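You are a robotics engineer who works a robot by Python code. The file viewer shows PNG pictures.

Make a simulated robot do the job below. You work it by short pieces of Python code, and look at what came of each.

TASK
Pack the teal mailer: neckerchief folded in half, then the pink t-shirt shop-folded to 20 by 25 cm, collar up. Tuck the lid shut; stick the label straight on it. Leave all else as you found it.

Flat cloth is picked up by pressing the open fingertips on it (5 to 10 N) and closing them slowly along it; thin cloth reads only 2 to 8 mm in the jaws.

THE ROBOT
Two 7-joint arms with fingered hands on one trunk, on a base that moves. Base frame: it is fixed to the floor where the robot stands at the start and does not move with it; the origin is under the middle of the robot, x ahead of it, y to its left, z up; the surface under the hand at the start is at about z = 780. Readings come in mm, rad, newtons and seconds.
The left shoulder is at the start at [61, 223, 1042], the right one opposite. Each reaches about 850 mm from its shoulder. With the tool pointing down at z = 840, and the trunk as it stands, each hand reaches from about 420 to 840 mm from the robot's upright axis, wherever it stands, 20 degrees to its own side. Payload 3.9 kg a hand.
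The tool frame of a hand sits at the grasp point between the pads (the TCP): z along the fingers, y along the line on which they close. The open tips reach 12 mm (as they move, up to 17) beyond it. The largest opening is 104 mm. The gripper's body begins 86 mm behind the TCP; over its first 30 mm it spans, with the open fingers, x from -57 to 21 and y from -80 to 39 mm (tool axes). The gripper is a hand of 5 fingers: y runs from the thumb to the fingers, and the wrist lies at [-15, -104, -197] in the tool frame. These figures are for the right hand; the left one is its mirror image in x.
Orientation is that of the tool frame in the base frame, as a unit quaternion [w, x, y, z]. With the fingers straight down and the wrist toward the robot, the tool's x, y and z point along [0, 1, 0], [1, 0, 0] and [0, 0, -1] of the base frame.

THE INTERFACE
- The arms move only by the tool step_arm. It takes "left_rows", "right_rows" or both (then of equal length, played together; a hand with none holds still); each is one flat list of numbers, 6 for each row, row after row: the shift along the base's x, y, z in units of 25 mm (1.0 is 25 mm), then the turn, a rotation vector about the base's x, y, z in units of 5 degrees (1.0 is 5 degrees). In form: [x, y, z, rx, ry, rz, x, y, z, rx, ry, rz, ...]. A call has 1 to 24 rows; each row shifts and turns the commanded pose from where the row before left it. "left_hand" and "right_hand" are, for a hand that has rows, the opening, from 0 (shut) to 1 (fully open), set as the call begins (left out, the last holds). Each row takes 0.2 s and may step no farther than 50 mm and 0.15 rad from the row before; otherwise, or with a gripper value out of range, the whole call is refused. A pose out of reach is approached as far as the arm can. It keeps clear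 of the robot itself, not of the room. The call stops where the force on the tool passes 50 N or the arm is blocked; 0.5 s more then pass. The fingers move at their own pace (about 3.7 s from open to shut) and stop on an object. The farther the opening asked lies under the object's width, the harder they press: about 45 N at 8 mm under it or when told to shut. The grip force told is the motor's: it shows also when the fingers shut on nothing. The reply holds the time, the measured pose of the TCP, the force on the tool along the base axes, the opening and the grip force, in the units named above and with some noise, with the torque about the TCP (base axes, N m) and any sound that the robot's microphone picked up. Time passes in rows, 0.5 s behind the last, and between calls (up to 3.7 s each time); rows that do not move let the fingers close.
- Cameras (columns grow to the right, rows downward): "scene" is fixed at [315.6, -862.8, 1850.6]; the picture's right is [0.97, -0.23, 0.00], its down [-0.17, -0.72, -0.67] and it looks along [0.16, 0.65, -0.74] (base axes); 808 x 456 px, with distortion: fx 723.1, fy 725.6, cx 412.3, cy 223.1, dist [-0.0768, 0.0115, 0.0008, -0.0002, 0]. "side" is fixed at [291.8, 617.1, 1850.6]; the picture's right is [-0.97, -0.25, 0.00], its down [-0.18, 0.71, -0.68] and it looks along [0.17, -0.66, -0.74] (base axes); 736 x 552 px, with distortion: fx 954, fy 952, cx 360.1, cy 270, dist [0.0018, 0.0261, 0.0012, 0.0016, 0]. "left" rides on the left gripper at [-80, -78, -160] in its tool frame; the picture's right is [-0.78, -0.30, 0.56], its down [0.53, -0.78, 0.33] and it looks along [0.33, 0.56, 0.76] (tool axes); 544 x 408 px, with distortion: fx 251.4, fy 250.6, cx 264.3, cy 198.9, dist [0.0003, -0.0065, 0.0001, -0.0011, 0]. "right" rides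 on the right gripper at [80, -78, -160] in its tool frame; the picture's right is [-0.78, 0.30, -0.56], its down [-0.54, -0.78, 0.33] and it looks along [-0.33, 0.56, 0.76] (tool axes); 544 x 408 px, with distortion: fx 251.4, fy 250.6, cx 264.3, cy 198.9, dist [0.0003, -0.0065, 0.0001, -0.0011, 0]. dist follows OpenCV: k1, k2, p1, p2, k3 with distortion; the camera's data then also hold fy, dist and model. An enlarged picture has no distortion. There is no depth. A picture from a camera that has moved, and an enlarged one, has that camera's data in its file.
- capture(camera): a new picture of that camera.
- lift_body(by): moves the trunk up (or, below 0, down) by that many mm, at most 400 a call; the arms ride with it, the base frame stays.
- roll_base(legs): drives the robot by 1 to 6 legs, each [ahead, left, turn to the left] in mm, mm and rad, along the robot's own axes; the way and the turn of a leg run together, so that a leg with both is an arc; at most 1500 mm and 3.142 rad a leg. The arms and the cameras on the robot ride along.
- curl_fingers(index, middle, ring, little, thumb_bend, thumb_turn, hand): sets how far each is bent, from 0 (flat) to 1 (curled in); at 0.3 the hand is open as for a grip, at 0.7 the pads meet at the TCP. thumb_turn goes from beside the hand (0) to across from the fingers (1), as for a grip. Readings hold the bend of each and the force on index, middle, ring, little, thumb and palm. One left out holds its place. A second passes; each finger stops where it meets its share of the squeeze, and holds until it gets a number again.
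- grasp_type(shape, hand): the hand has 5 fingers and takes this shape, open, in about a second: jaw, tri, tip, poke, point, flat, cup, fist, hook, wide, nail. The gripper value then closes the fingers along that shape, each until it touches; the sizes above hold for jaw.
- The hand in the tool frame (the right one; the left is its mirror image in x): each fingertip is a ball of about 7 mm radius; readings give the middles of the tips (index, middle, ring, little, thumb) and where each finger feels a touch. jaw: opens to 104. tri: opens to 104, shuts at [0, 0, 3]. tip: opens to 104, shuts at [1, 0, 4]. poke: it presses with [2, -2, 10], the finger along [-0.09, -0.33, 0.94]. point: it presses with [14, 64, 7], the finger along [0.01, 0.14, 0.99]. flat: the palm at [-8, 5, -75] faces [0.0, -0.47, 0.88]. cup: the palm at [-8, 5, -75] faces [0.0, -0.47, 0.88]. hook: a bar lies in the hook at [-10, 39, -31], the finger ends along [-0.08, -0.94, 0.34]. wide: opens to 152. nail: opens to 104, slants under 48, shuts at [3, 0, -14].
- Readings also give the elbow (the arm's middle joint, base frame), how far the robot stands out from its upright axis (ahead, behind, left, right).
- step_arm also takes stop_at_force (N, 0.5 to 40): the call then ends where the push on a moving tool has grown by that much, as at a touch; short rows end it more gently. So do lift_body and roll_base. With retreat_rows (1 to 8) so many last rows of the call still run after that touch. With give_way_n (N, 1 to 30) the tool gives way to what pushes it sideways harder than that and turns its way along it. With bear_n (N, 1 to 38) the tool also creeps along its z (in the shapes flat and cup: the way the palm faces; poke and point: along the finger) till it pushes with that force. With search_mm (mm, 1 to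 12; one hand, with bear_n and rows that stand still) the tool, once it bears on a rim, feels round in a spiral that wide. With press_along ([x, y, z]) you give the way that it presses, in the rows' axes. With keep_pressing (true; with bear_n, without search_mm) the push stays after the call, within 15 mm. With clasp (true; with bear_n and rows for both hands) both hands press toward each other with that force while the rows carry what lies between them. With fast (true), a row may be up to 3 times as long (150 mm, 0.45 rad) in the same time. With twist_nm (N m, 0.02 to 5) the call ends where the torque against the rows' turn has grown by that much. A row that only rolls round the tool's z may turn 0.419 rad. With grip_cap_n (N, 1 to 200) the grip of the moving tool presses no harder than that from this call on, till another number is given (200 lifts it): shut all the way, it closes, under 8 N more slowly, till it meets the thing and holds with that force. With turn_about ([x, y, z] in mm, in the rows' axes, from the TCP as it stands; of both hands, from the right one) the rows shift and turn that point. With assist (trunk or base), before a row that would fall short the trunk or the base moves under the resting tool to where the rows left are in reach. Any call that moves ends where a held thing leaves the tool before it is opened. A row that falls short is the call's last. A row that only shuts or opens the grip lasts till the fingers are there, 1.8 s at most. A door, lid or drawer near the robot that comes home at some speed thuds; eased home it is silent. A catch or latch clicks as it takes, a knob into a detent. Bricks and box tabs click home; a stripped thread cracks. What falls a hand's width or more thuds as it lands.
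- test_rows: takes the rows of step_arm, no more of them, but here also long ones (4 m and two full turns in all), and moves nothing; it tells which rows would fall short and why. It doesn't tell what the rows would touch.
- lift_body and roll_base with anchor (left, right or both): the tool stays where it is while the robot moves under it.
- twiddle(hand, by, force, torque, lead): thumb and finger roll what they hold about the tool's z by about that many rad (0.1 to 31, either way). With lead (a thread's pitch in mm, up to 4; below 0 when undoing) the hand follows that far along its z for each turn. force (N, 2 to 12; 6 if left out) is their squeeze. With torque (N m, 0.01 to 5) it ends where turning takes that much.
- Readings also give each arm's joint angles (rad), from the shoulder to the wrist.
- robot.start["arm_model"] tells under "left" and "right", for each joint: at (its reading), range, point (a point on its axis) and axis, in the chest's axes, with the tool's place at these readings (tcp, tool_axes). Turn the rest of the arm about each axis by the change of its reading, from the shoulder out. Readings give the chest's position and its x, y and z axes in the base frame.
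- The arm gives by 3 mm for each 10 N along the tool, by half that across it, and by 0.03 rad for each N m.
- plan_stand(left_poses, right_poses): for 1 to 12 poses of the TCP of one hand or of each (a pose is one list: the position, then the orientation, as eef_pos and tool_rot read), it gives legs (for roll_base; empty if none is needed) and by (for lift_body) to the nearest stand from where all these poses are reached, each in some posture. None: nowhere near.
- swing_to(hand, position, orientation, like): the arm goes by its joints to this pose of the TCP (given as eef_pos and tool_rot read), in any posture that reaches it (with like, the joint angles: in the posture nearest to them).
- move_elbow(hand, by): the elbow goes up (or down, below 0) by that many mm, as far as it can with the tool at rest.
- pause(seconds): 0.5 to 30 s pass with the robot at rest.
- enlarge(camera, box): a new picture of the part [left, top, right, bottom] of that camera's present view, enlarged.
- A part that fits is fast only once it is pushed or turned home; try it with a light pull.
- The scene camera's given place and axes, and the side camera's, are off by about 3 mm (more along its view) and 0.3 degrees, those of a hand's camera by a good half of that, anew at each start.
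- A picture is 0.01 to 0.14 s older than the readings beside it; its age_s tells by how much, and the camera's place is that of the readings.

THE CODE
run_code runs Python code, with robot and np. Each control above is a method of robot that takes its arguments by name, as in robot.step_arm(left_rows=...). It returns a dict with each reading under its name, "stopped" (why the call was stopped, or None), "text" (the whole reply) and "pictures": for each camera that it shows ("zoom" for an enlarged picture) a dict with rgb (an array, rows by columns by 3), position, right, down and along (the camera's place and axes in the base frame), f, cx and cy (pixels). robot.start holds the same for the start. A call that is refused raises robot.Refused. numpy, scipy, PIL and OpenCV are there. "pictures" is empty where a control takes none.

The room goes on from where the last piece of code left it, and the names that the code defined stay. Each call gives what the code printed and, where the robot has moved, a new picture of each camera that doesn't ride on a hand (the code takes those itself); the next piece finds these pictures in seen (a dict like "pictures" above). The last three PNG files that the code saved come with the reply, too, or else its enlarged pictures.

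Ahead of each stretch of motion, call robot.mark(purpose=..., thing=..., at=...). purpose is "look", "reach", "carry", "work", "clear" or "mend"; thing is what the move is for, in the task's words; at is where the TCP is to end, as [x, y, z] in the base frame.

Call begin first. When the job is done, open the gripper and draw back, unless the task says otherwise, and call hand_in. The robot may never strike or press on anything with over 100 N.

Request:
begin()

```text
The code runs in /workdir/runs/start0.
time_s: 0.0
left_eef_pos: [502.0, 41.7, 969.7]
left_tool_rot: [-0.002, 0.706, 0.708, -0.001]
left_force: [0.0, 0.0, 0.0]
left_wrist_torque: [0.0, 0.0, 0.0]
left_width: 103.7
left_finger_force: 0.0
left_shape: jaw
left_bend: [0.3, 0.3, 0.3, 0.3, 0.3, 0.97]
left_finger forces: [0.1, 0.0, 0.1, 0.1, 0.1, 0.0]
left_fingertips: [[-6.3, 58.2, 2.6], [10.4, 59.4, 4.3], [28.2, 60.6, 0.3], [42.4, 56.6, -18.8], [-0.6, -58.4, 2.2]]
left_joint angles: [1.941, 0.459, -1.374, 1.92, 1.185, -1.693, 1.398]
left_elbow: [357.0, 351.0, 1103.0]
right_eef_pos: [391.9, -253.9, 891.6]
right_tool_rot: [-0.001, 0.708, 0.706, -0.001]
right_force: [0.0, 0.0, 0.0]
right_wrist_torque: [0.0, 0.0, 0.0]
right_width: 103.7
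right_finger_force: 0.0
right_shape: jaw
right_bend: [0.3, 0.3, 0.3, 0.3, 0.3, 0.97]
right_finger forces: [0.1, 0.0, 0.0, 0.0, 0.1, 0.1]
right_fingertips: [[5.7, 58.5, 3.8], [-10.9, 58.4, 3.5], [-28.1, 59.3, 0.2], [-43.8, 56.7, -19.3], [0.2, -59.2, 2.1]]
right_joint angles: [0.819, 0.876, -0.209, 2.512, 0.972, -2.005, 0.88]
right_elbow: [204.0, -472.0, 883.0]
trunk travel left (down, up): [-167.0, 224.0]
robot x, y, heading: [0.1, -3.0, 0.0]
stands out: [580.0, 430.0, 420.0, 550.0]
chest position: [23.7, -1.0, 1048.0]
chest axes: [[0.9836, 0.0002, -0.1805], [0.0, 1.0, 0.0009], [0.1805, -0.0009, 0.9836]]
at 0 s; pictures: scene, side
```

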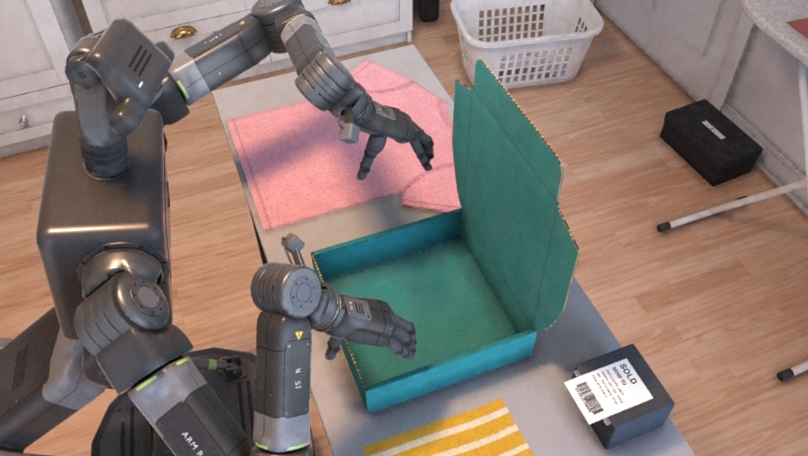

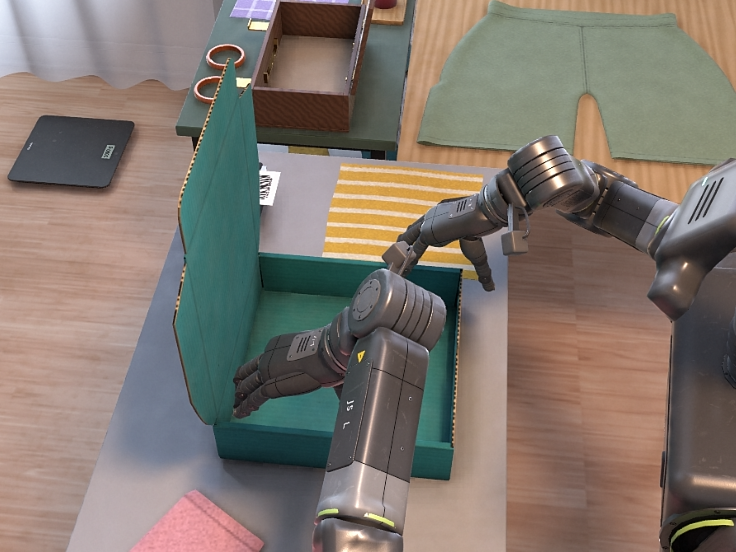

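```python
import numpy as np, cv2, json
from PIL import Image
print(robot.start.keys())
for k,v in robot.start.items():
    if k not in ('pictures',): print(k, v if k!='text' else '')
for c,p in robot.start['pictures'].items():
    print(c,{k:(v if k!='rgb' else v.shape) for k,v in p.items()})
L=robot.capture(camera='left'); R=robot.capture(camera='right')
print(L.keys()); print(L['text'])
pl=L['pictures']['left']; pr=R['pictures']['right']
print({k:(v if k!='rgb' else v.shape) for k,v in pl.items()})
Image.fromarray(pl['rgb']).resize((1088,816),Image.LANCZOS).save('l.png')
Image.fromarray(pr['rgb']).resize((1088,816),Image.LANCZOS).save('r.png')
```

```text
dict_keys(['stopped', 'text', 'time_s', 'left_eef_pos', 'left_tool_rot', 'left_force', 'left_wrist_torque', 'left_width', 'left_finger_force', 'left_shape', 'left_bend', 'left_finger forces', 'left_fingertips', 'left_joint angles', 'left_elbow', 'right_eef_pos', 'right_tool_rot', 'right_force', 'right_wrist_torque', 'right_width', 'right_finger_force', 'right_shape', 'right_bend', 'right_finger forces', 'right_fingertips', 'right_joint angles', 'right_elbow', 'trunk travel left (down, up)', 'robot x, y, heading', 'stands out', 'chest position', 'chest axes', 'pictures', 'arm_model'])
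stopped None
text 
time_s 0.0
left_eef_pos [502.0, 41.7, 969.7]
left_tool_rot [-0.002, 0.706, 0.708, -0.001]
left_force [0.0, 0.0, 0.0]
left_wrist_torque [0.0, 0.0, 0.0]
left_width 103.7
left_finger_force 0.0
left_shape jaw
left_bend [0.3, 0.3, 0.3, 0.3, 0.3, 0.97]
left_finger forces [0.1, 0.0, 0.1, 0.1, 0.1, 0.0]
left_fingertips [[-6.3, 58.2, 2.6], [10.4, 59.4, 4.3], [28.2, 60.6, 0.3], [42.4, 56.6, -18.8], [-0.6, -58.4, 2.2]]
left_joint angles [1.941, 0.459, -1.374, 1.92, 1.185, -1.693, 1.398]
left_elbow [357.0, 351.0, 1103.0]
right_eef_pos [391.9, -253.9, 891.6]
right_tool_rot [-0.001, 0.708, 0.706, -0.001]
right_force [0.0, 0.0, 0.0]
right_wrist_torque [0.0, 0.0, 0.0]
right_width 103.7
right_finger_force 0.0
right_shape jaw
right_bend [0.3, 0.3, 0.3, 0.3, 0.3, 0.97]
right_finger forces [0.1, 0.0, 0.0, 0.0, 0.1, 0.1]
right_fingertips [[5.7, 58.5, 3.8], [-10.9, 58.4, 3.5], [-28.1, 59.3, 0.2], [-43.8, 56.7, -19.3], [0.2, -59.2, 2.1]]
right_joint angles [0.819, 0.876, -0.209, 2.512, 0.972, -2.005, 0.88]
right_elbow [204.0, -472.0, 883.0]
trunk travel left (down, up) [-167.0, 224.0]
robot x, y, heading [0.1, -3.0, 0.0]
stands out [580.0, 430.0, 420.0, 550.0]
chest position [23.7, -1.0, 1048.0]
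chest axes [[0.9836, 0.0002, -0.1805], [0.0, 1.0, 0.0009], [0.1805, -0.0009, 0.9836]]
arm_model {'left': {'at': [1.94168, 0.45902, -1.37305, 1.91986, 1.18455, -1.69367, 1.39731], 'range': [[-1.15192, 2.96706], [-0.40143, 2.56563], [-2.56563, 2.56563], [0.03491, 2.51327], [-2.86234, 2.86234], [-2.00713, 2.00713], [-3.00197, 3.00197]], 'point': [[38.1, 154.5, 0.2], [38.1, 224.0, 0.2], [120.2, 267.6, 32.2], [318.4, 351.7, 113.8], [339.0, 259.4, 142.6], [344.6, 58.4, 185.7], [385.1, 58.5, 148.4]], 'axis': [[-0.0002, -1.0, 0.0009], [-0.364, 0.0009, 0.9314], [-0.8351, -0.4433, -0.3259], [0.4379, -0.1771, -0.8814], [-0.0274, 0.9773, -0.2099], [-0.6674, -0.1742, -0.724], [-0.7352, -0.0005, 0.6778]], 'slides': [False, False, False, False, False, False, False], 'tcp': [482.7, 43.5, 10.4], 'tool_axes': [[-0.0014, 1.0, -0.0008], [0.9838, 0.0015, 0.1793], [0.1793, -0.0005, -0.9838]]}, 'right': {'at': [0.81943, 0.87703, -0.20892, 2.51205, 0.97285, -2.00556, 0.87965], 'range': [[-1.15192, 2.96706], [-0.40143, 2.56563], [-2.56563, 2.56563], [0.03491, 2.51327], [-2.86234, 2.86234], [-2.00713, 2.00713], [-3.00197, 3.00197]], 'point': [[38.1, -152.6, 0.5], [38.1, -222.1, 0.6], [84.1, -297.7, -42.2], [207.0, -471.4, -129.8], [233.2, -410.6, -56.5], [250.3, -266.6, 89.4], [290.8, -266.8, 52.1]], 'axis': [[-0.0002, -1.0, 0.0009], [-0.6814, -0.0006, -0.7319], [0.4679, -0.7693, -0.435], [-0.4092, -0.6249, 0.6649], [0.083, 0.7001, 0.7092], [0.5207, -0.6372, 0.5682], [0.7357, -0.0029, -0.6773]], 'slides': [False, False, False, False, False, False, False], 'tcp': [388.6, -252.2, -85.9], 'tool_axes': [[0.0019, 1.0, -0.0021], [0.9837, -0.0015, 0.1799], [0.1799, -0.0024, -0.9837]]}}
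scene {'position': array([ 315.6, -862.8, 1850.6]), 'right': array([ 0.9721, -0.2346,  0.    ]), 'down': array([-0.1736, -0.7195, -0.6724]), 'along': array([ 0.1578,  0.6537, -0.7402]), 'f': 723.1, 'cx': 412.3, 'cy': 223.1, 'fy': 725.6, 'dist': array([-0.0768,  0.0115,  0.0008, -0.0002,  0.    ]), 'model': 'radial', 'age_s': 0.025, 'rgb': (456, 808, 3)}
right {'position': array([ 314. , -172.7, 1052.8]), 'right': array([ 0.2963, -0.776 ,  0.5568]), 'down': array([-0.7782, -0.5341, -0.3303]), 'along': array([ 0.5538, -0.3355, -0.7621]), 'f': 251.4, 'cx': 264.3, 'cy': 198.9, 'fy': 250.6, 'dist': array([ 0.0003, -0.0065,  0.0001, -0.0011,  0.    ]), 'model': 'radial', 'age_s': 0.041, 'rgb': (408, 544, 3)}
left {'position': array([ 426. ,  -39.4, 1129.8]), 'right': array([-0.2961, -0.776 , -0.5568]), 'down': array([-0.7786,  0.5337, -0.3298]), 'along': array([ 0.5532,  0.336 , -0.7623]), 'f': 251.4, 'cx': 264.3, 'cy': 198.9, 'fy': 250.6, 'dist': array([ 0.0003, -0.0065,  0.0001, -0.0011,  0.    ]), 'model': 'radial', 'age_s': 0.017, 'rgb': (408, 544, 3)}
side {'position': array([ 291.8,  617.1, 1850.6]), 'right': array([-0.9691, -0.2466,  0.    ]), 'down': array([-0.1813,  0.7124, -0.678 ]), 'along': array([ 0.1672, -0.657 , -0.7351]), 'f': 954.0, 'cx': 360.1, 'cy': 270.0, 'fy': 952.0, 'dist': array([0.0018, 0.0261, 0.0012, 0.0016, 0.    ]), 'model': 'radial', 'age_s': 0.038, 'rgb': (552, 736, 3)}
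dict_keys(['stopped', 'text', 'taken', 'pictures'])
taken
{'position': array([ 426. ,  -39.4, 1129.8]), 'right': array([-0.2961, -0.776 , -0.5568]), 'down': array([-0.7786,  0.5337, -0.3298]), 'along': array([ 0.5532,  0.336 , -0.7623]), 'f': 251.4, 'cx': 264.3, 'cy': 198.9, 'fy': 250.6, 'dist': array([ 0.0003, -0.0065,  0.0001, -0.0011,  0.    ]), 'model': 'radial', 'age_s': 0.017, 'rgb': (408, 544, 3)}
at 0 s; pictures: l.png, r.png
```

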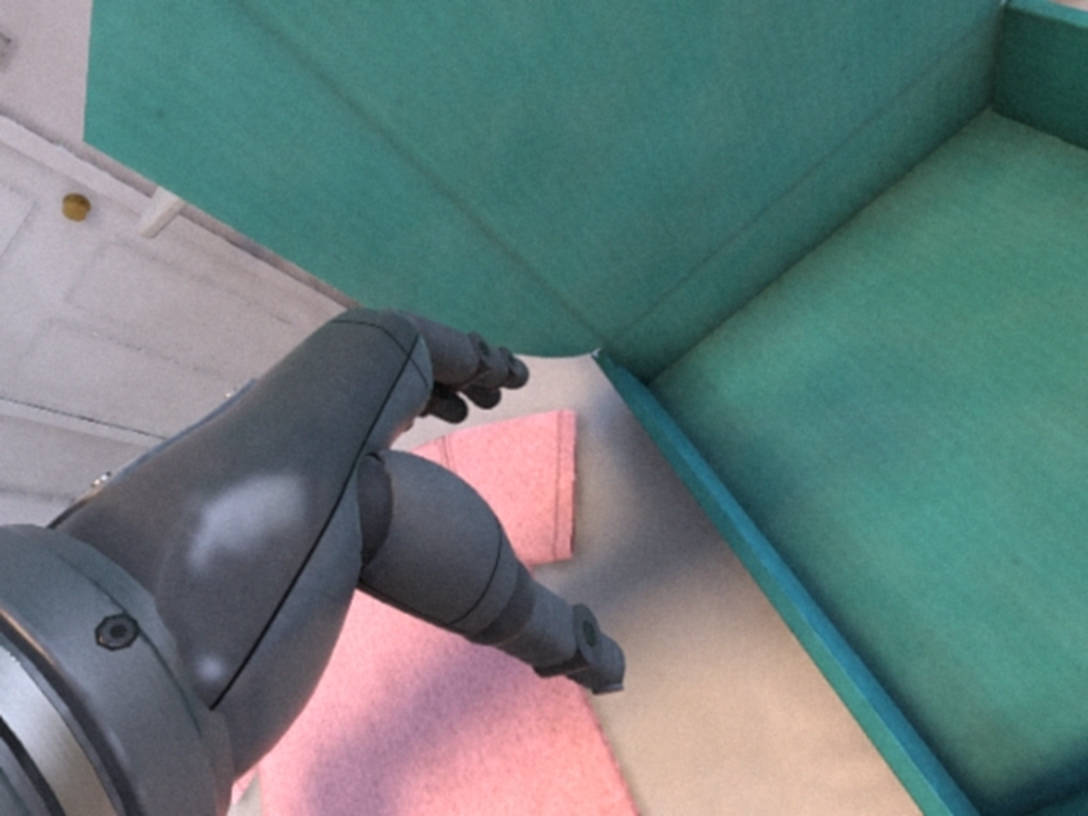

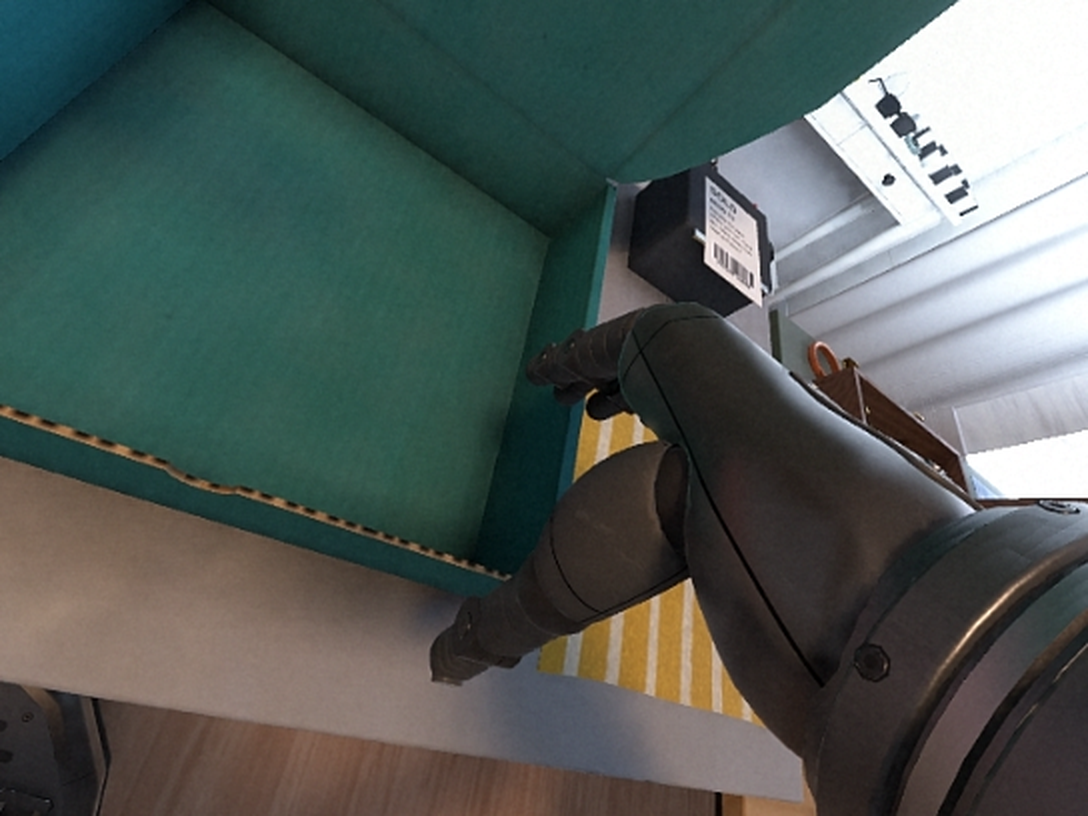

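```python
def zoom(cam,box,name):
    r=robot.enlarge(camera=cam,box=box)
    p=r['pictures']['zoom']
    Image.fromarray(p['rgb']).save(name)
    print(name,p['rgb'].shape,p['f'],p['cx'],p['cy'])
    return p
z1=zoom('scene',[200,30,500,250],'z1.png')
z2=zoom('scene',[290,40,610,430],'z2.png')
z3=zoom('scene',[540,320,700,456],'z3.png')
```

```text
z1.png (455, 808, 3) 1484.1 533.8 399.9
z2.png (455, 808, 3) 837.5 359.4 213.7
z3.png (455, 808, 3) 2357.1 -283.4 -315.9
at 0 s; pictures: z1.png, z2.png, z3.png
```

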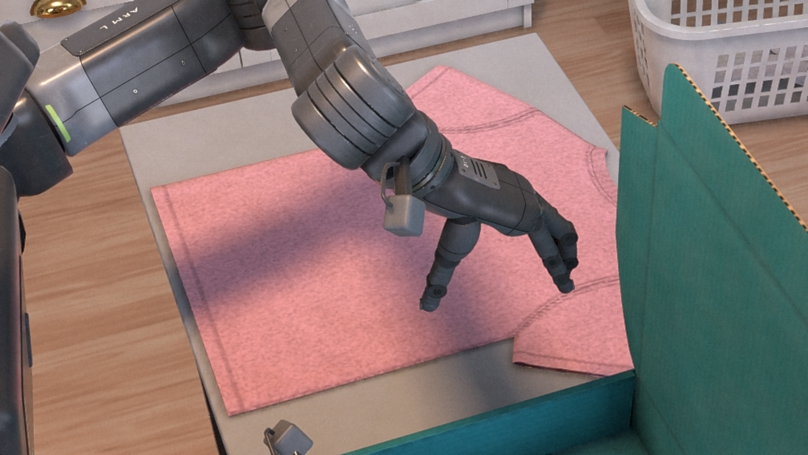

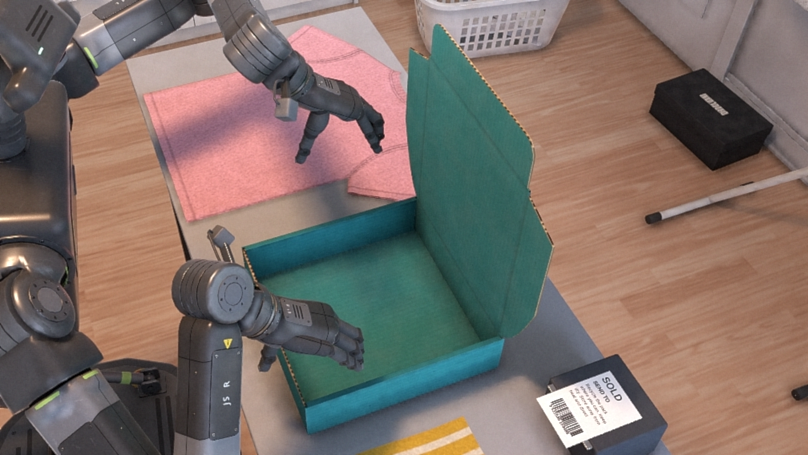

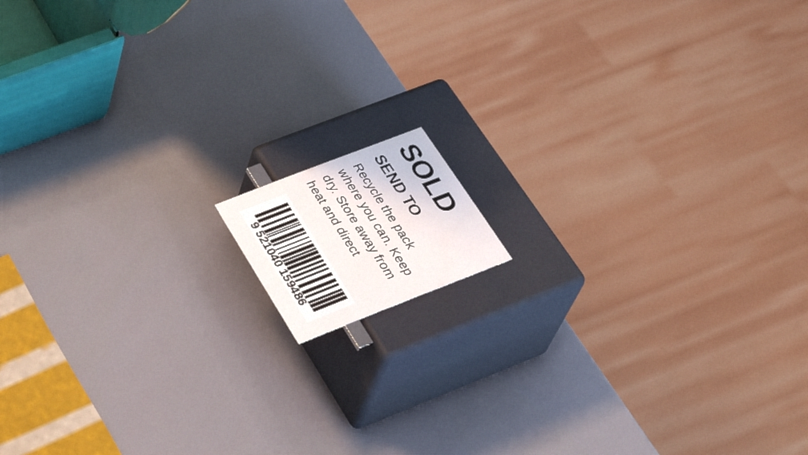

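```python
z4=zoom('side',[150,40,490,500],'z4.png')
z5=zoom('side',[230,130,530,320],'z5.png')
z6=zoom('side',[160,40,300,240],'z6.png')
```

```text
z4.png (550, 736, 3) 1138.8 416.1 275.4
z5.png (550, 736, 3) 2340.4 319.5 385.9
z6.png (550, 736, 3) 2615.2 725.0 632.7
at 0 s; pictures: z4.png, z5.png, z6.png
```

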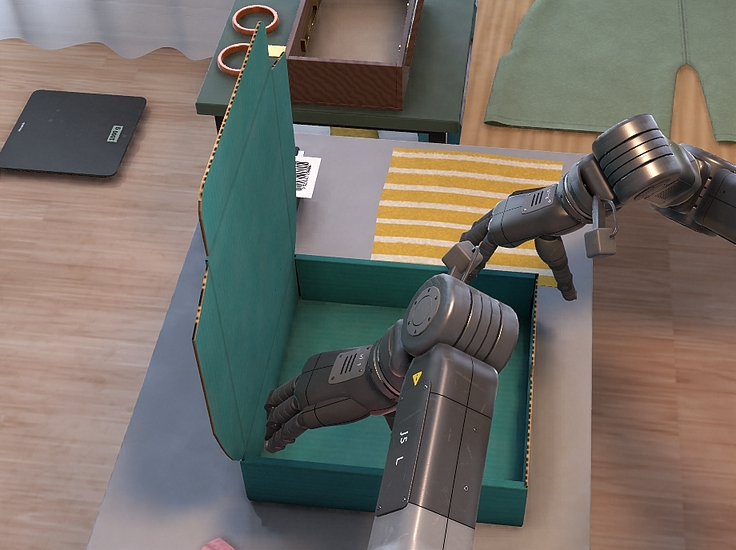

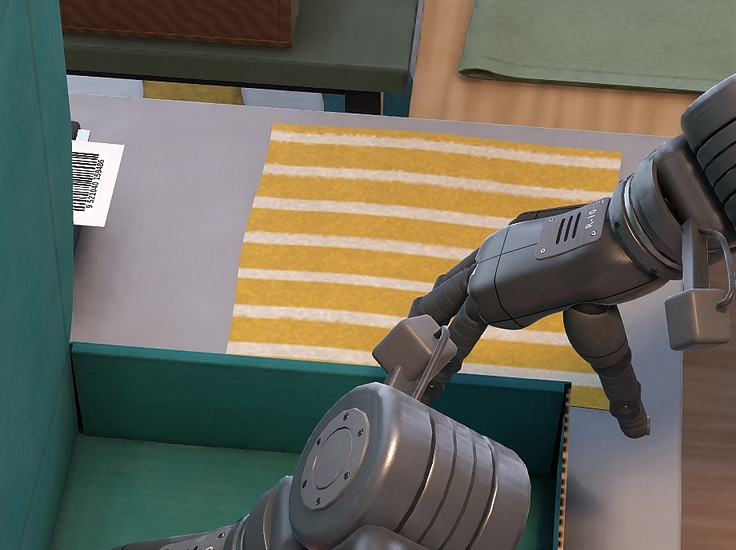

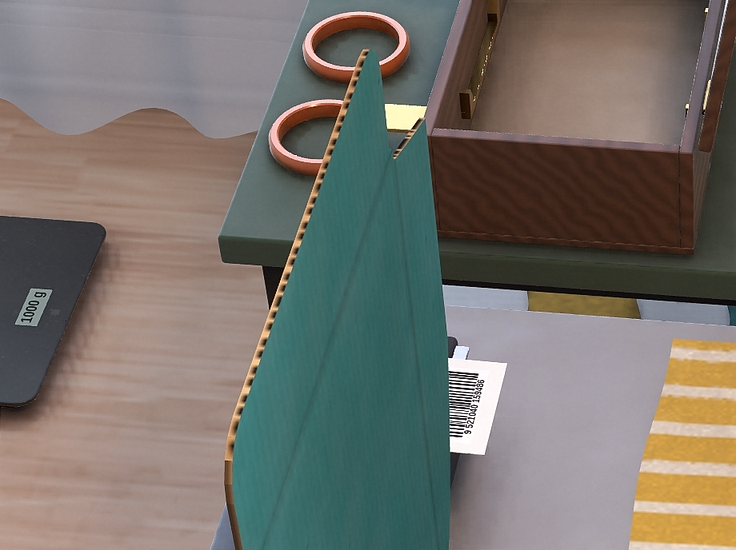

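```python
def Kd(p):
    K=np.array([[p['f'],0,p['cx']],[0,p.get('fy',p['f']),p['cy']],[0,0,1.]])
    d=np.array(p.get('dist',np.zeros(5)),float)
    return K,d
def Rc(p):
    R=np.array([p['right'],p['down'],p['along']],float)
    u,s,vt=np.linalg.svd(R); return u@vt
def ray(p,uv):
    K,d=Kd(p)
    n=cv2.undistortPoints(np.array([[uv]],float),K,d)[0,0]
    v=Rc(p).T@np.array([n[0],n[1],1.]); return np.array(p['position'],float),v/np.linalg.norm(v)
def onz(p,uv,z):
    o,v=ray(p,uv); return o+v*(z-o[2])/v[2]
def onplane(p,uv,pt,n):
    o,v=ray(p,uv); n=np.array(n,float); return o+v*((np.array(pt)-o)@n)/(v@n)
def proj(p,X):
    X=np.atleast_2d(np.array(X,float)); K,d=Kd(p)
    c=(X-np.array(p['position']))@Rc(p).T
    uv,_=cv2.projectPoints(c.reshape(-1,1,3),np.zeros(3),np.zeros(3),K,d)
    return uv[:,0,:]
def tri(*obs):
    A=np.zeros((3,3));b=np.zeros(3);rs=[]
    for p,uv in obs:
        o,v=ray(p,uv);M=np.eye(3)-np.outer(v,v);A+=M;b+=M@o;rs.append((o,M))
    X=np.linalg.solve(A,b)
    return X.round(1),[round(float(np.linalg.norm(M@(X-o))),1) for o,M in rs]
def ortho(p,z,xr,yr,s=1.0,grid=50,name=None):
    # picture up = +x, picture right = -y
    xs=np.arange(xr[1],xr[0],-1/s); ys=np.arange(yr[1],yr[0],-1/s)
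    Y,X=np.meshgrid(ys,xs)
    P=np.stack([X.ravel(),Y.ravel(),np.full(X.size,z)],1)
    c=(P-np.array(p['position']))@Rc(p).T
    K,d=Kd(p); zc=np.maximum(c[:,2],1e-3); x=c[:,0]/zc;y=c[:,1]/zc;r2=x*x+y*y
    f=1+d[0]*r2+d[1]*r2*r2
    xd=x*f+2*d[2]*x*y+d[3]*(r2+2*x*x); yd=y*f+d[2]*(r2+2*y*y)+2*d[3]*x*y
    u=K[0,0]*xd+K[0,2];v=K[1,1]*yd+K[1,2]
    bad=(c[:,2]<1)|(r2>3); u[bad]=-10;v[bad]=-10
    im=cv2.remap(np.ascontiguousarray(p['rgb']),u.reshape(X.shape).astype(np.float32),v.reshape(X.shape).astype(np.float32),cv2.INTER_CUBIC)
    if grid:
        ov=im.copy()
        for gx in range(int(np.ceil(xr[0]/grid))*grid,int(xr[1])+1,grid):
            r=int(round((xr[1]-gx)*s)); cv2.line(ov,(0,r),(im.shape[1],r),(255,255,255),1)
        for gy in range(int(np.ceil(yr[0]/grid))*grid,int(yr[1])+1,grid):
            cc=int(round((yr[1]-gy)*s)); cv2.line(ov,(cc,0),(cc,im.shape[0]),(255,255,255),1)
        im=cv2.addWeighted(im,0.7,ov,0.3,0)
        for gx in range(int(np.ceil(xr[0]/grid))*grid,int(xr[1])+1,grid):
            r=int(round((xr[1]-gx)*s)); cv2.putText(im,str(gx),(2,r-2),0,0.4,(0,0,255),1)
        for gy in range(int(np.ceil(yr[0]/grid))*grid,int(yr[1])+1,grid):
            cc=int(round((yr[1]-gy)*s)); cv2.putText(im,str(gy),(cc+2,12),0,0.4,(0,0,255),1)
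    if name: Image.fromarray(im).save(name)
    return im
S0=robot.start['pictures']['scene']; D0=robot.start['pictures']['side']
ortho(S0,780,(250,950),(-700,800),0.9,name='o1.png')
ortho(D0,780,(250,950),(-800,400),1.0,name='o2.png')
ortho(z1,780,(250,950),(50,800),1.4,name='o3.png')
```

```text
at 0 s; pictures: o1.png, o2.png, o3.png
```

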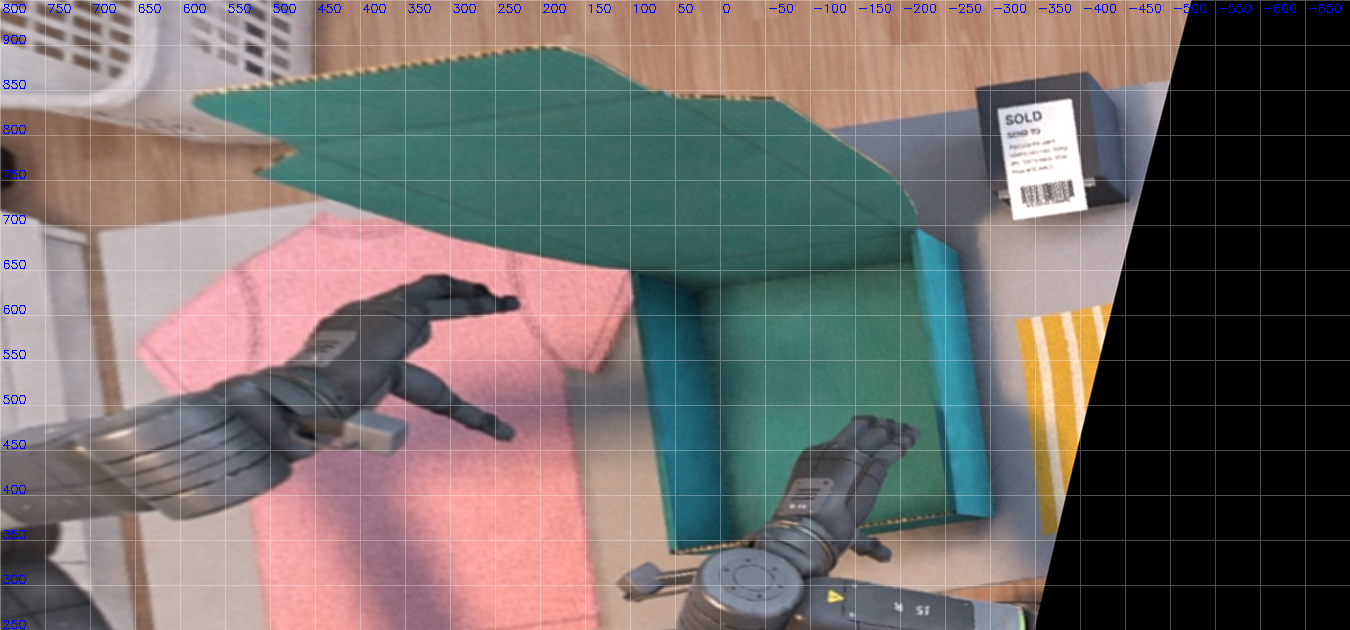

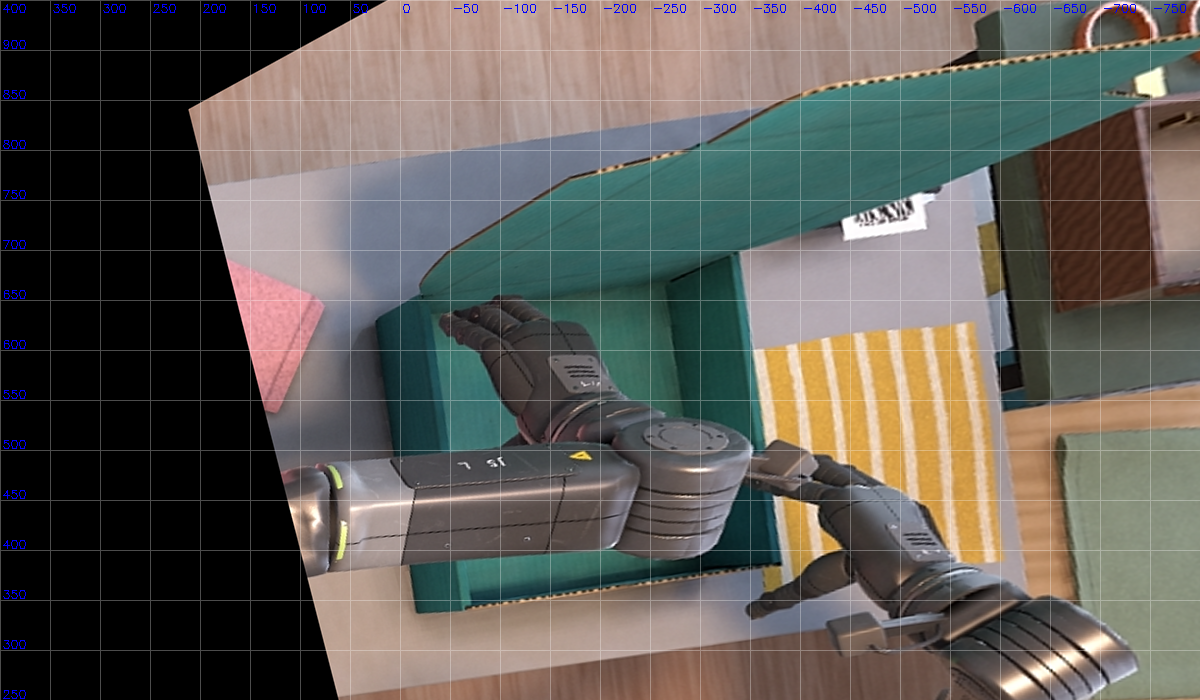

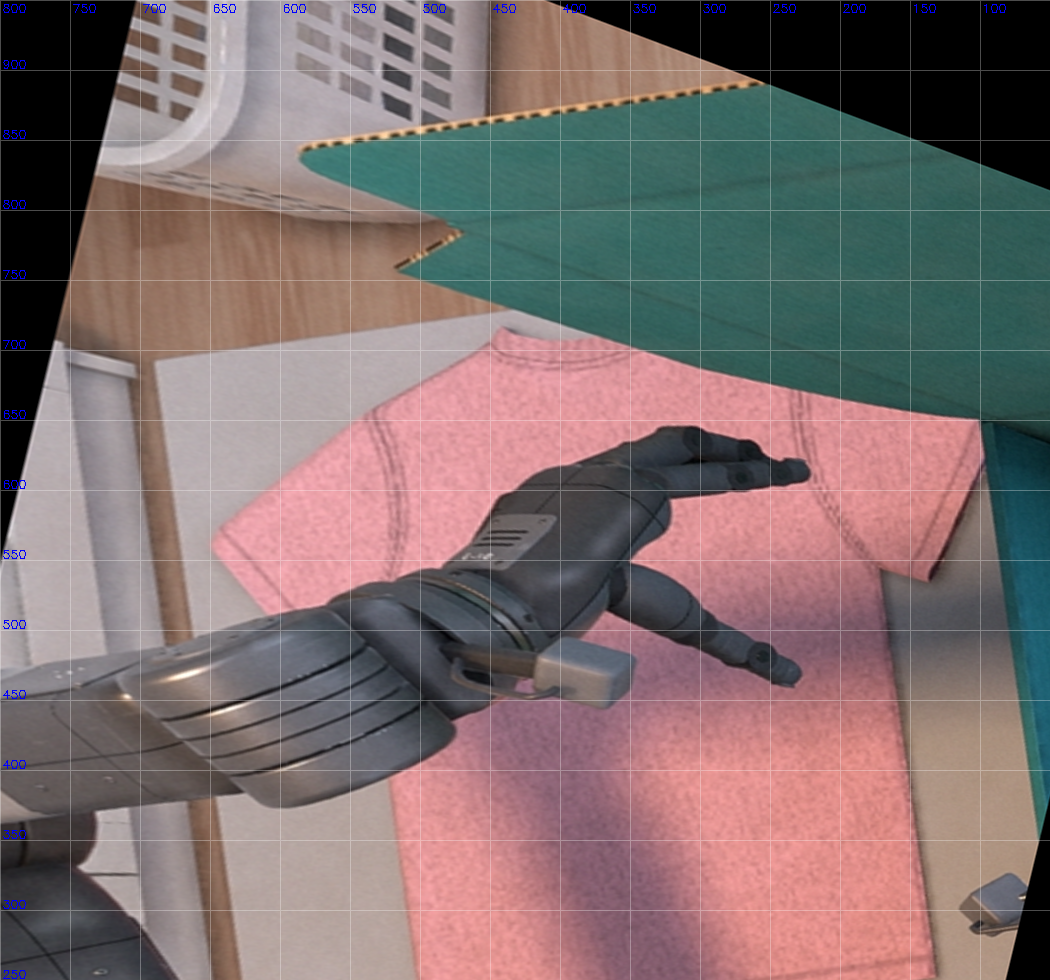

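```python
a1=zoom('scene',[290,200,560,420],'a1.png')
a2=zoom('scene',[420,40,620,340],'a2.png')
a3=zoom('side',[160,230,480,500],'a3.png')
```

```text
a1.png (455, 808, 3) 1490.5 377.4 47.5
a2.png (455, 808, 3) 1089.4 239.8 278.3
a3.png (550, 736, 3) 1942.1 449.7 81.6
at 0 s; pictures: a1.png, a2.png, a3.png
```

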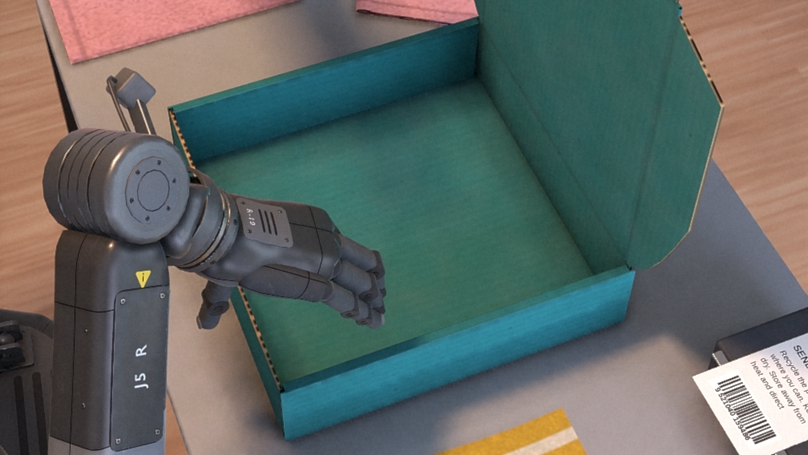

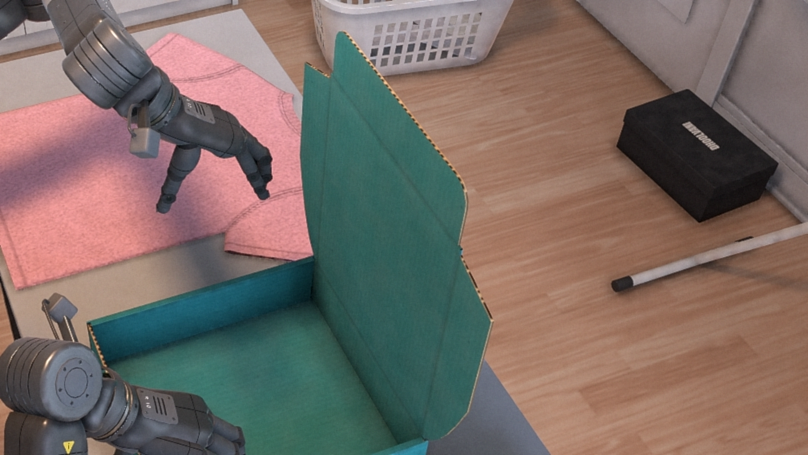

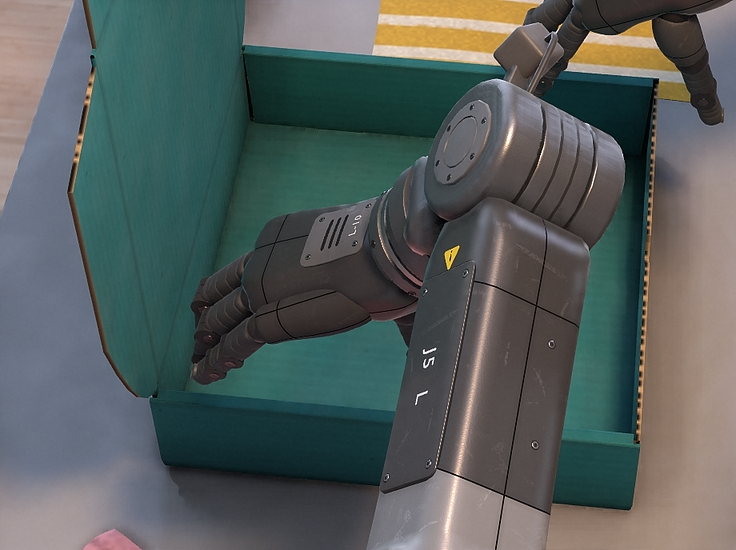

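```python
th=np.radians(7.8); U=np.array([np.cos(th),np.sin(th),0]); V=np.array([-np.sin(th),np.cos(th),0]); Z=np.array([0,0,1.])
def T(X): X=np.array(X,float); return np.array([X@U,X@V,X[2]]).round(1)
def B(u,v,z): return u*U+v*V+z*Z
def show(n,*obs):
    X,e=tri(*obs); print(n,X,'table',T(X),e); return X
show('front-left top outer',(a1,(168,108)),(a3,(640,445)))
show('front-right top outer',(a1,(281,393)),(a3,(658,79)))
show('back-right top outer',(a1,(635,270)),(a3,(243,45)))
show('back-left top outer',(a1,(479,16)),(a3,(150,399)))
show('back-left floor',(a1,(478,78)),(pl,(325,192)))
show('back-right floor',(a3,(249,122)),(pl,(496,54)),(pr,(274,118)))
print('fr bottom',T(onz(a1,(286,441),780)),'br bottom',T(onz(a1,(626,320),780)))
print('fl bottom',T(onz(a3,(631,510),780)),'bl bottom',T(onz(a3,(163,464),780)))
show('left dust flap tip',(a2,(305,62)),(a3,(70,192)))
show('right dust flap tip',(a2,(492,320)),(z6,(424,119)))
show('left lid corner',(a2,(330,76)),(a3,(94,55)))
show('right lid corner',(a2,(461,256)),(z6,(395,158)))
show('tuck top right',(a2,(464,185)),(z6,(364,50)))
show('tuck top left',(a2,(343,32)),(z6,(231,450)))
show('label near-left',(z3,(215,205)),(z6,(486,455)),(pr,(352,130)))
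show('label near-right',(z3,(299,344)),(z6,(507,363)),(pr,(381,152)))
show('label far-left',(z3,(421,127)),(pr,(353,88)))
show('label far-right',(z3,(512,260)),(pr,(378,110)))
for n,p,uv in [('neck fl',z3,(8,255)),('neck fr',z5,(272,124)),('neck nr',z5,(621,152)),('neck nl',pr,(269,335)),('neck nl',a1,(438,455)),('neck fl',a1,(562,408))]:
    print(n,T(onz(p,uv,781)))
for n,p,uv in [('hem L',z1,(151,188)),('hem R',z1,(229,415)),('armpit R',z1,(513,338)),('cuff R low',z1,(513,363)),('cuff L top',z1,(442,65)),('shoulder L',z1,(537,108)),('neck L',z1,(606,148)),('cuff R top',pl,(287,205)),('cuff R low',pl,(286,279)),('cuff R top',D0,(193,490)),('cuff R low',D0,(264,542))]:
    print(n,T(onz(p,uv,782)))
for n,p,uv in [('table far L',z1,(537,33)),('table near L',z1,(119,128)),('table near',z1,(228,455)),('table far',z3,(345,0)),('table far',z3,(655,455)),('t near',D0,(507,500)),('t near',D0,(507,300)),('t right',z5,(680,137)),('t right',z5,(100,97))]:
    print(n,T(onz(p,uv,780)))
```

```text
front-left top outer [334.9 -13.3 858.9] table [330.  -58.6 858.9] [1.0, 1.0]
front-right top outer [ 376.8 -307.2  859.1] table [ 331.6 -355.5  859.1] [0.7, 0.7]
back-right top outer [ 668.2 -266.8  859.7] table [ 625.8 -355.   859.7] [0.8, 0.8]
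back-left top outer [627.3  28.6 859.7] table [625.4 -56.8 859.7] [0.8, 0.8]
back-left floor [622.7  13.2 788.1] table [618.7 -71.4 788.1] [2.8, 2.8]
back-right floor [ 662.5 -258.9  783.9] table [ 621.2 -346.4  783.9] [4.4, 5.0, 4.1]
fr bottom [ 331.8 -353.3  780. ] br bottom [ 631.  -352.6  780. ]
fl bottom [331.  -61.2 780. ] bl bottom [627.8 -60.7 780. ]
left dust flap tip [ 618.2   80.4 1119.7] table [ 623.4   -4.2 1119.7] [0.8, 0.8]
right dust flap tip [ 674.3 -317.  1119.3] table [ 625.  -405.6 1119.3] [0.5, 0.5]
left lid corner [ 626.4   15.5 1147.5] table [ 622.7  -69.7 1147.5] [1.6, 1.6]
right lid corner [ 665.3 -257.4 1142. ] table [ 624.2 -345.3 1142. ] [0.2, 0.2]
tuck top right [ 665.  -238.1 1211.5] table [ 626.5 -326.1 1211.5] [0.3, 0.3]
tuck top left [ 630.2    2.  1210. ] table [ 624.6  -83.5 1210. ] [0.3, 0.3]
label near-left [ 678.3 -365.6  855.9] table [ 622.4 -454.3  855.9] [1.1, 2.2, 2.4]
label near-right [ 689.6 -441.   856.5] table [ 623.4 -530.5  856.5] [0.3, 1.9, 1.8]
label far-left [ 792.1 -349.1  854.6] table [ 737.4 -453.4  854.6] [1.7, 1.7]
label far-right [ 803.3 -424.3  854.4] table [ 738.3 -529.4  854.4] [0.8, 0.8]
neck fl [ 544.8 -407.   781. ]
neck fr [ 544.7 -650.1  781. ]
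neck nr [ 303.6 -648.2  781. ]
neck nl [ 301.8 -404.4  781. ]
neck nl [ 437.7 -408.1  781. ]
neck fl [ 545.3 -406.7  781. ]
hem L [267.4 460.3 782. ]
hem R [268.6  95.1 782. ]
armpit R [560.6  92.8 782. ]
cuff R low [548.1  60.2 782. ]
cuff L top [646.5 563.  782. ]
shoulder L [723.1 440.  782. ]
neck L [769.3 340.7 782. ]
cuff R top [645.8  -8.9 782. ]
cuff R low [544.2  54.1 782. ]
cuff R top [650.2  -9.7 782. ]
cuff R low [548.9  49.5 782. ]
table far L [780.8 586.9 780. ]
table near L [254.8 584.8 780. ]
table near [255.9  47.8 780. ]
table far [ 785.1 -334.6  780. ]
table far [ 783.9 -612.5  780. ]
t near [258.3 -41.6 780. ]
t near [ 261.  -373.7  780. ]
t right [ 263.4 -669.5  780. ]
t right [ 668.5 -666.1  780. ]
at 0 s; pictures: none, as the robot has not moved
```

```python
c1=zoom('scene',[360,50,480,150],'c1.png')
for n,p,uv,z in [('cabinet foot',S0,(205,88),0),('cabinet foot',S0,(412,42),0),('cabinet foot',S0,(0,155),0),('basket',S0,(470,88),0),('wood corner',z5,(410,110),780),('wood edge',D0,(620,166),780),('wood edge',D0,(420,60),780),('green corner',z5,(410,95),780),('base front',S0,(255,355),200),('base front',S0,(255,355),100),('base',pr,(52,380),150),('base',pr,(52,380),250)]:
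    print(n,z,T(onz(p,uv,z)))
c2=zoom('side',[400,100,736,350],'c2.png')
c3=zoom('scene',[60,300,400,456],'c3.png')
print([m for m in dir(robot) if not m.startswith('_')])
```

```text
c1.png (455, 808, 3) 3273.9 368.8 785.5
cabinet foot 0 [ 274.9 1699.1    0. ]
cabinet foot 0 [1207. 1691.   -0.]
cabinet foot 0 [-554.7 1585.3    0. ]
basket 0 [1309.8 1288.2    0. ]
wood corner 780 [ 451.  -676.8  780. ]
wood edge 780 [  73.6 -698.2  780. ]
wood edge 780 [ 432.2 -967.7  780. ]
green corner 780 [ 452.4 -692.8  780. ]
base front 200 [180.3 211.5 200. ]
base front 100 [179.3 278.6 100. ]
base 150 [ 121.8 -231.2  150. ]
base 250 [ 140.2 -229.2  250. ]
c2.png (550, 736, 3) 2095.6 -87.6 374.2
c3.png (455, 808, 3) 1673.4 836.3 -104.9
['Refused', 'start']
at 0 s; pictures: c1.png, c2.png, c3.png
```

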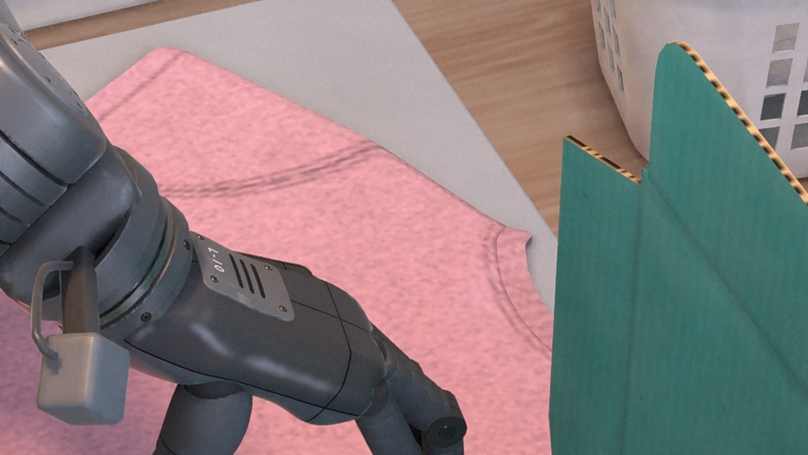

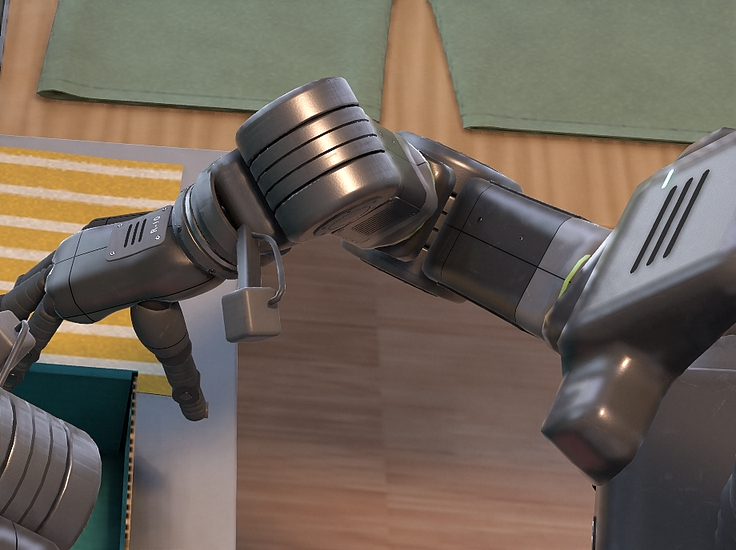

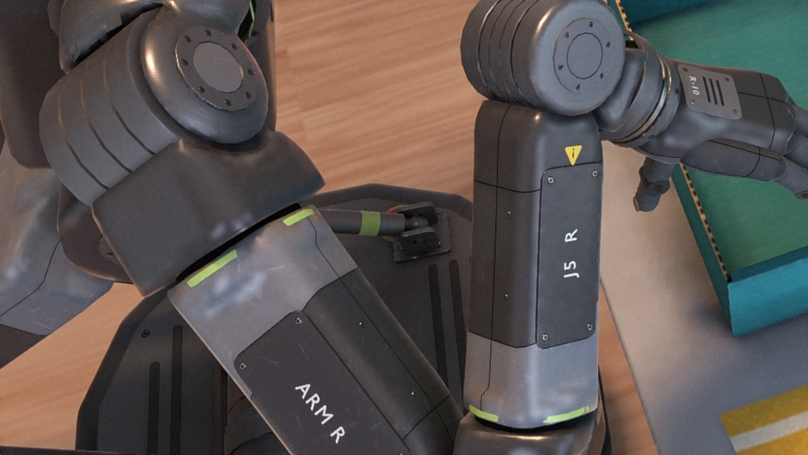

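```python
from scipy.spatial.transform import Rotation as Rot, Slerp
from scipy.optimize import least_squares
AM=robot.start['arm_model']
def rotm(a,t):
    a=np.array(a,float);a/=np.linalg.norm(a);K=np.array([[0,-a[2],a[1]],[a[2],0,-a[0]],[-a[1],a[0],0]])
    return np.eye(3)+np.sin(t)*K+(1-np.cos(t))*K@K
_AM={}
for h in AM:
    m=AM[h]; ax=np.array(m['axis'],float); ax/=np.linalg.norm(ax,axis=1)[:,None]
    Ks=[np.array([[0,-a[2],a[1]],[a[2],0,-a[0]],[-a[1],a[0],0]]) for a in ax]
    Rt=np.array(m['tool_axes']).T; u_,s_,vt_=np.linalg.svd(Rt)
    _AM[h]=dict(at=np.array(m['at']),pt=np.array(m['point'],float),ax=ax,K=Ks,K2=[k@k for k in Ks],tcp=np.array(m['tcp']),R=u_@vt_,lo=np.array(m['range'])[:,0],hi=np.array(m['range'])[:,1])
def fk(h,q):
    m=_AM[h];R=np.eye(3);t=np.zeros(3);pts=[];axs=[]
    for i in range(7):
        p=m['pt'][i];pts.append(R@p+t);axs.append(R@m['ax'][i])
        d=q[i]-m['at'][i];Ri=np.eye(3)+np.sin(d)*m['K'][i]+(1-np.cos(d))*m['K2'][i]
        t=t+R@(p-Ri@p);R=R@Ri
    return R@m['tcp']+t,R@m['R'],np.array(pts),np.array(axs)
def ik(h,p,R,q0,it=60,margin=0.04):
    m=_AM[h];q=np.array(q0,float);lo=m['lo']+margin;hi=m['hi']-margin;q=np.clip(q,lo,hi)
    for k in range(it):
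        x,Rr,pts,axs=fk(h,q)
        e=np.r_[(p-x)/300,Rot.from_matrix(R@Rr.T).as_rotvec()]
        if np.linalg.norm(e)<1e-3:break
        J=np.vstack([np.cross(axs,x-pts).T/300,axs.T])
        free=np.ones(7,bool)
        for _ in range(3):
            Jf=J*free
            dq=Jf.T@np.linalg.solve(Jf@Jf.T+2e-3*np.eye(6),e)
            bad=((q<=lo+1e-9)&(dq<0))|((q>=hi-1e-9)&(dq>0))
            if not bad.any():break
            free&=~bad
        n=np.abs(dq).max()
        if n>0.3:dq*=0.3/n
        q=np.clip(q+dq,lo,hi)
    x,Rr,pts,axs=fk(h,q)
    return q,np.linalg.norm(p-x),np.degrees(Rot.from_matrix(R@Rr.T).magnitude()),pts
R0=np.array([[0,1,0],[1,0,0],[0,0,-1.]]).T
def Rz(d): return rotm([0,0,1],np.radians(d))
def ori(yaw=0,pitch=0,roll=0):
    # yaw about z from the table's u axis; pitch>0 tips the fingers ahead (wrist lower); roll about the hand's heading
    return Rz(7.8+yaw)@rotm([1,0,0],np.radians(roll))@rotm([0,1,0],-np.radians(pitch))@R0
def quat(R):
    x,y,z,w=Rot.from_matrix(R).as_quat(); return [float(w),float(x),float(y),float(z)]
def mat(q): return Rot.from_quat([q[1],q[2],q[3],q[0]]).as_matrix()
ST=robot.start
CH0=np.array(ST['chest position'])-np.array([0.1,-3,0]); CA0=np.array(ST['chest axes']).T
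def chest(stand,lift=0):
    # stand: (u,v,heading from u in deg)
    Rb=Rz(7.8+stand[2]); return B(stand[0],stand[1],0)+Rb@CH0+Z*lift, Rb@CA0
def reach(h,stand,lift,uvz,R,q0=None):
    c,A=chest(stand,lift); 
    best=None
    for qq in ([q0] if q0 is not None else [[0.8,0.7,-0.4,1.9,0.9,-1.4,0.8] if h=='right' else [0.8,0.7,-0.4,1.9,0.9,-1.4,0.8],_AM[h]['at']]):
        q,ep,er,pts=ik(h,A.T@(B(*uvz)-c),A.T@R,qq)
        if best is None or ep+er*3<best[1]+best[2]*3: best=(q,ep,er,np.array([T(A@x+c) for x in pts]))
        if ep<1 and er<1: break
    return best
for lift in (0,120,200):
  for yaw in (0,45,90):
    print('lift',lift,'yaw',yaw)
    for u in range(900,250,-100):
        print(u,''.join('#' if (lambda b:b[1]<2 and b[2]<1)(reach('right',(0,0,0),lift,(u,v,785),ori(yaw))) else '.' for v in range(400,-701,-100)))
```

```text
lift 0 yaw 0
900 ............
800 ............
700 ...#######..
600 ..#########.
500 ..##########
400 ..####.#####
300 ...##...####
lift 0 yaw 45
900 ............
800 ............
700 ...#####....
600 ..########..
500 ..#########.
400 .###########
300 ..##...#####
lift 0 yaw 90
900 ............
800 ............
700 ............
600 ...######...
500 ..########..
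400 .##########.
300 .##########.
lift 120 yaw 0
900 ............
800 ............
700 ....#####...
600 ...########.
500 ..##########
400 ..##########
300 ..####..####
lift 120 yaw 45
900 ............
800 ............
700 ....####....
600 ..########..
500 ..#########.
400 .##########.
300 .###########
lift 120 yaw 90
900 ............
800 ............
700 ............
600 ...#####....
500 ..########..
400 .##########.
300 .##########.
lift 200 yaw 0
900 ............
800 ............
700 ....#####...
600 ...#######..
500 ..#########.
400 ..##########
300 ..##########
lift 200 yaw 45
900 ............
800 ............
700 .....#......
600 ...######...
500 ..########..
400 ..#########.
300 .##########.
lift 200 yaw 90
900 ............
800 ............
700 ............
600 ....###.....
500 ..#######...
400 ..########..
300 .##########.
at 0 s; pictures: none, as the robot has not moved
```

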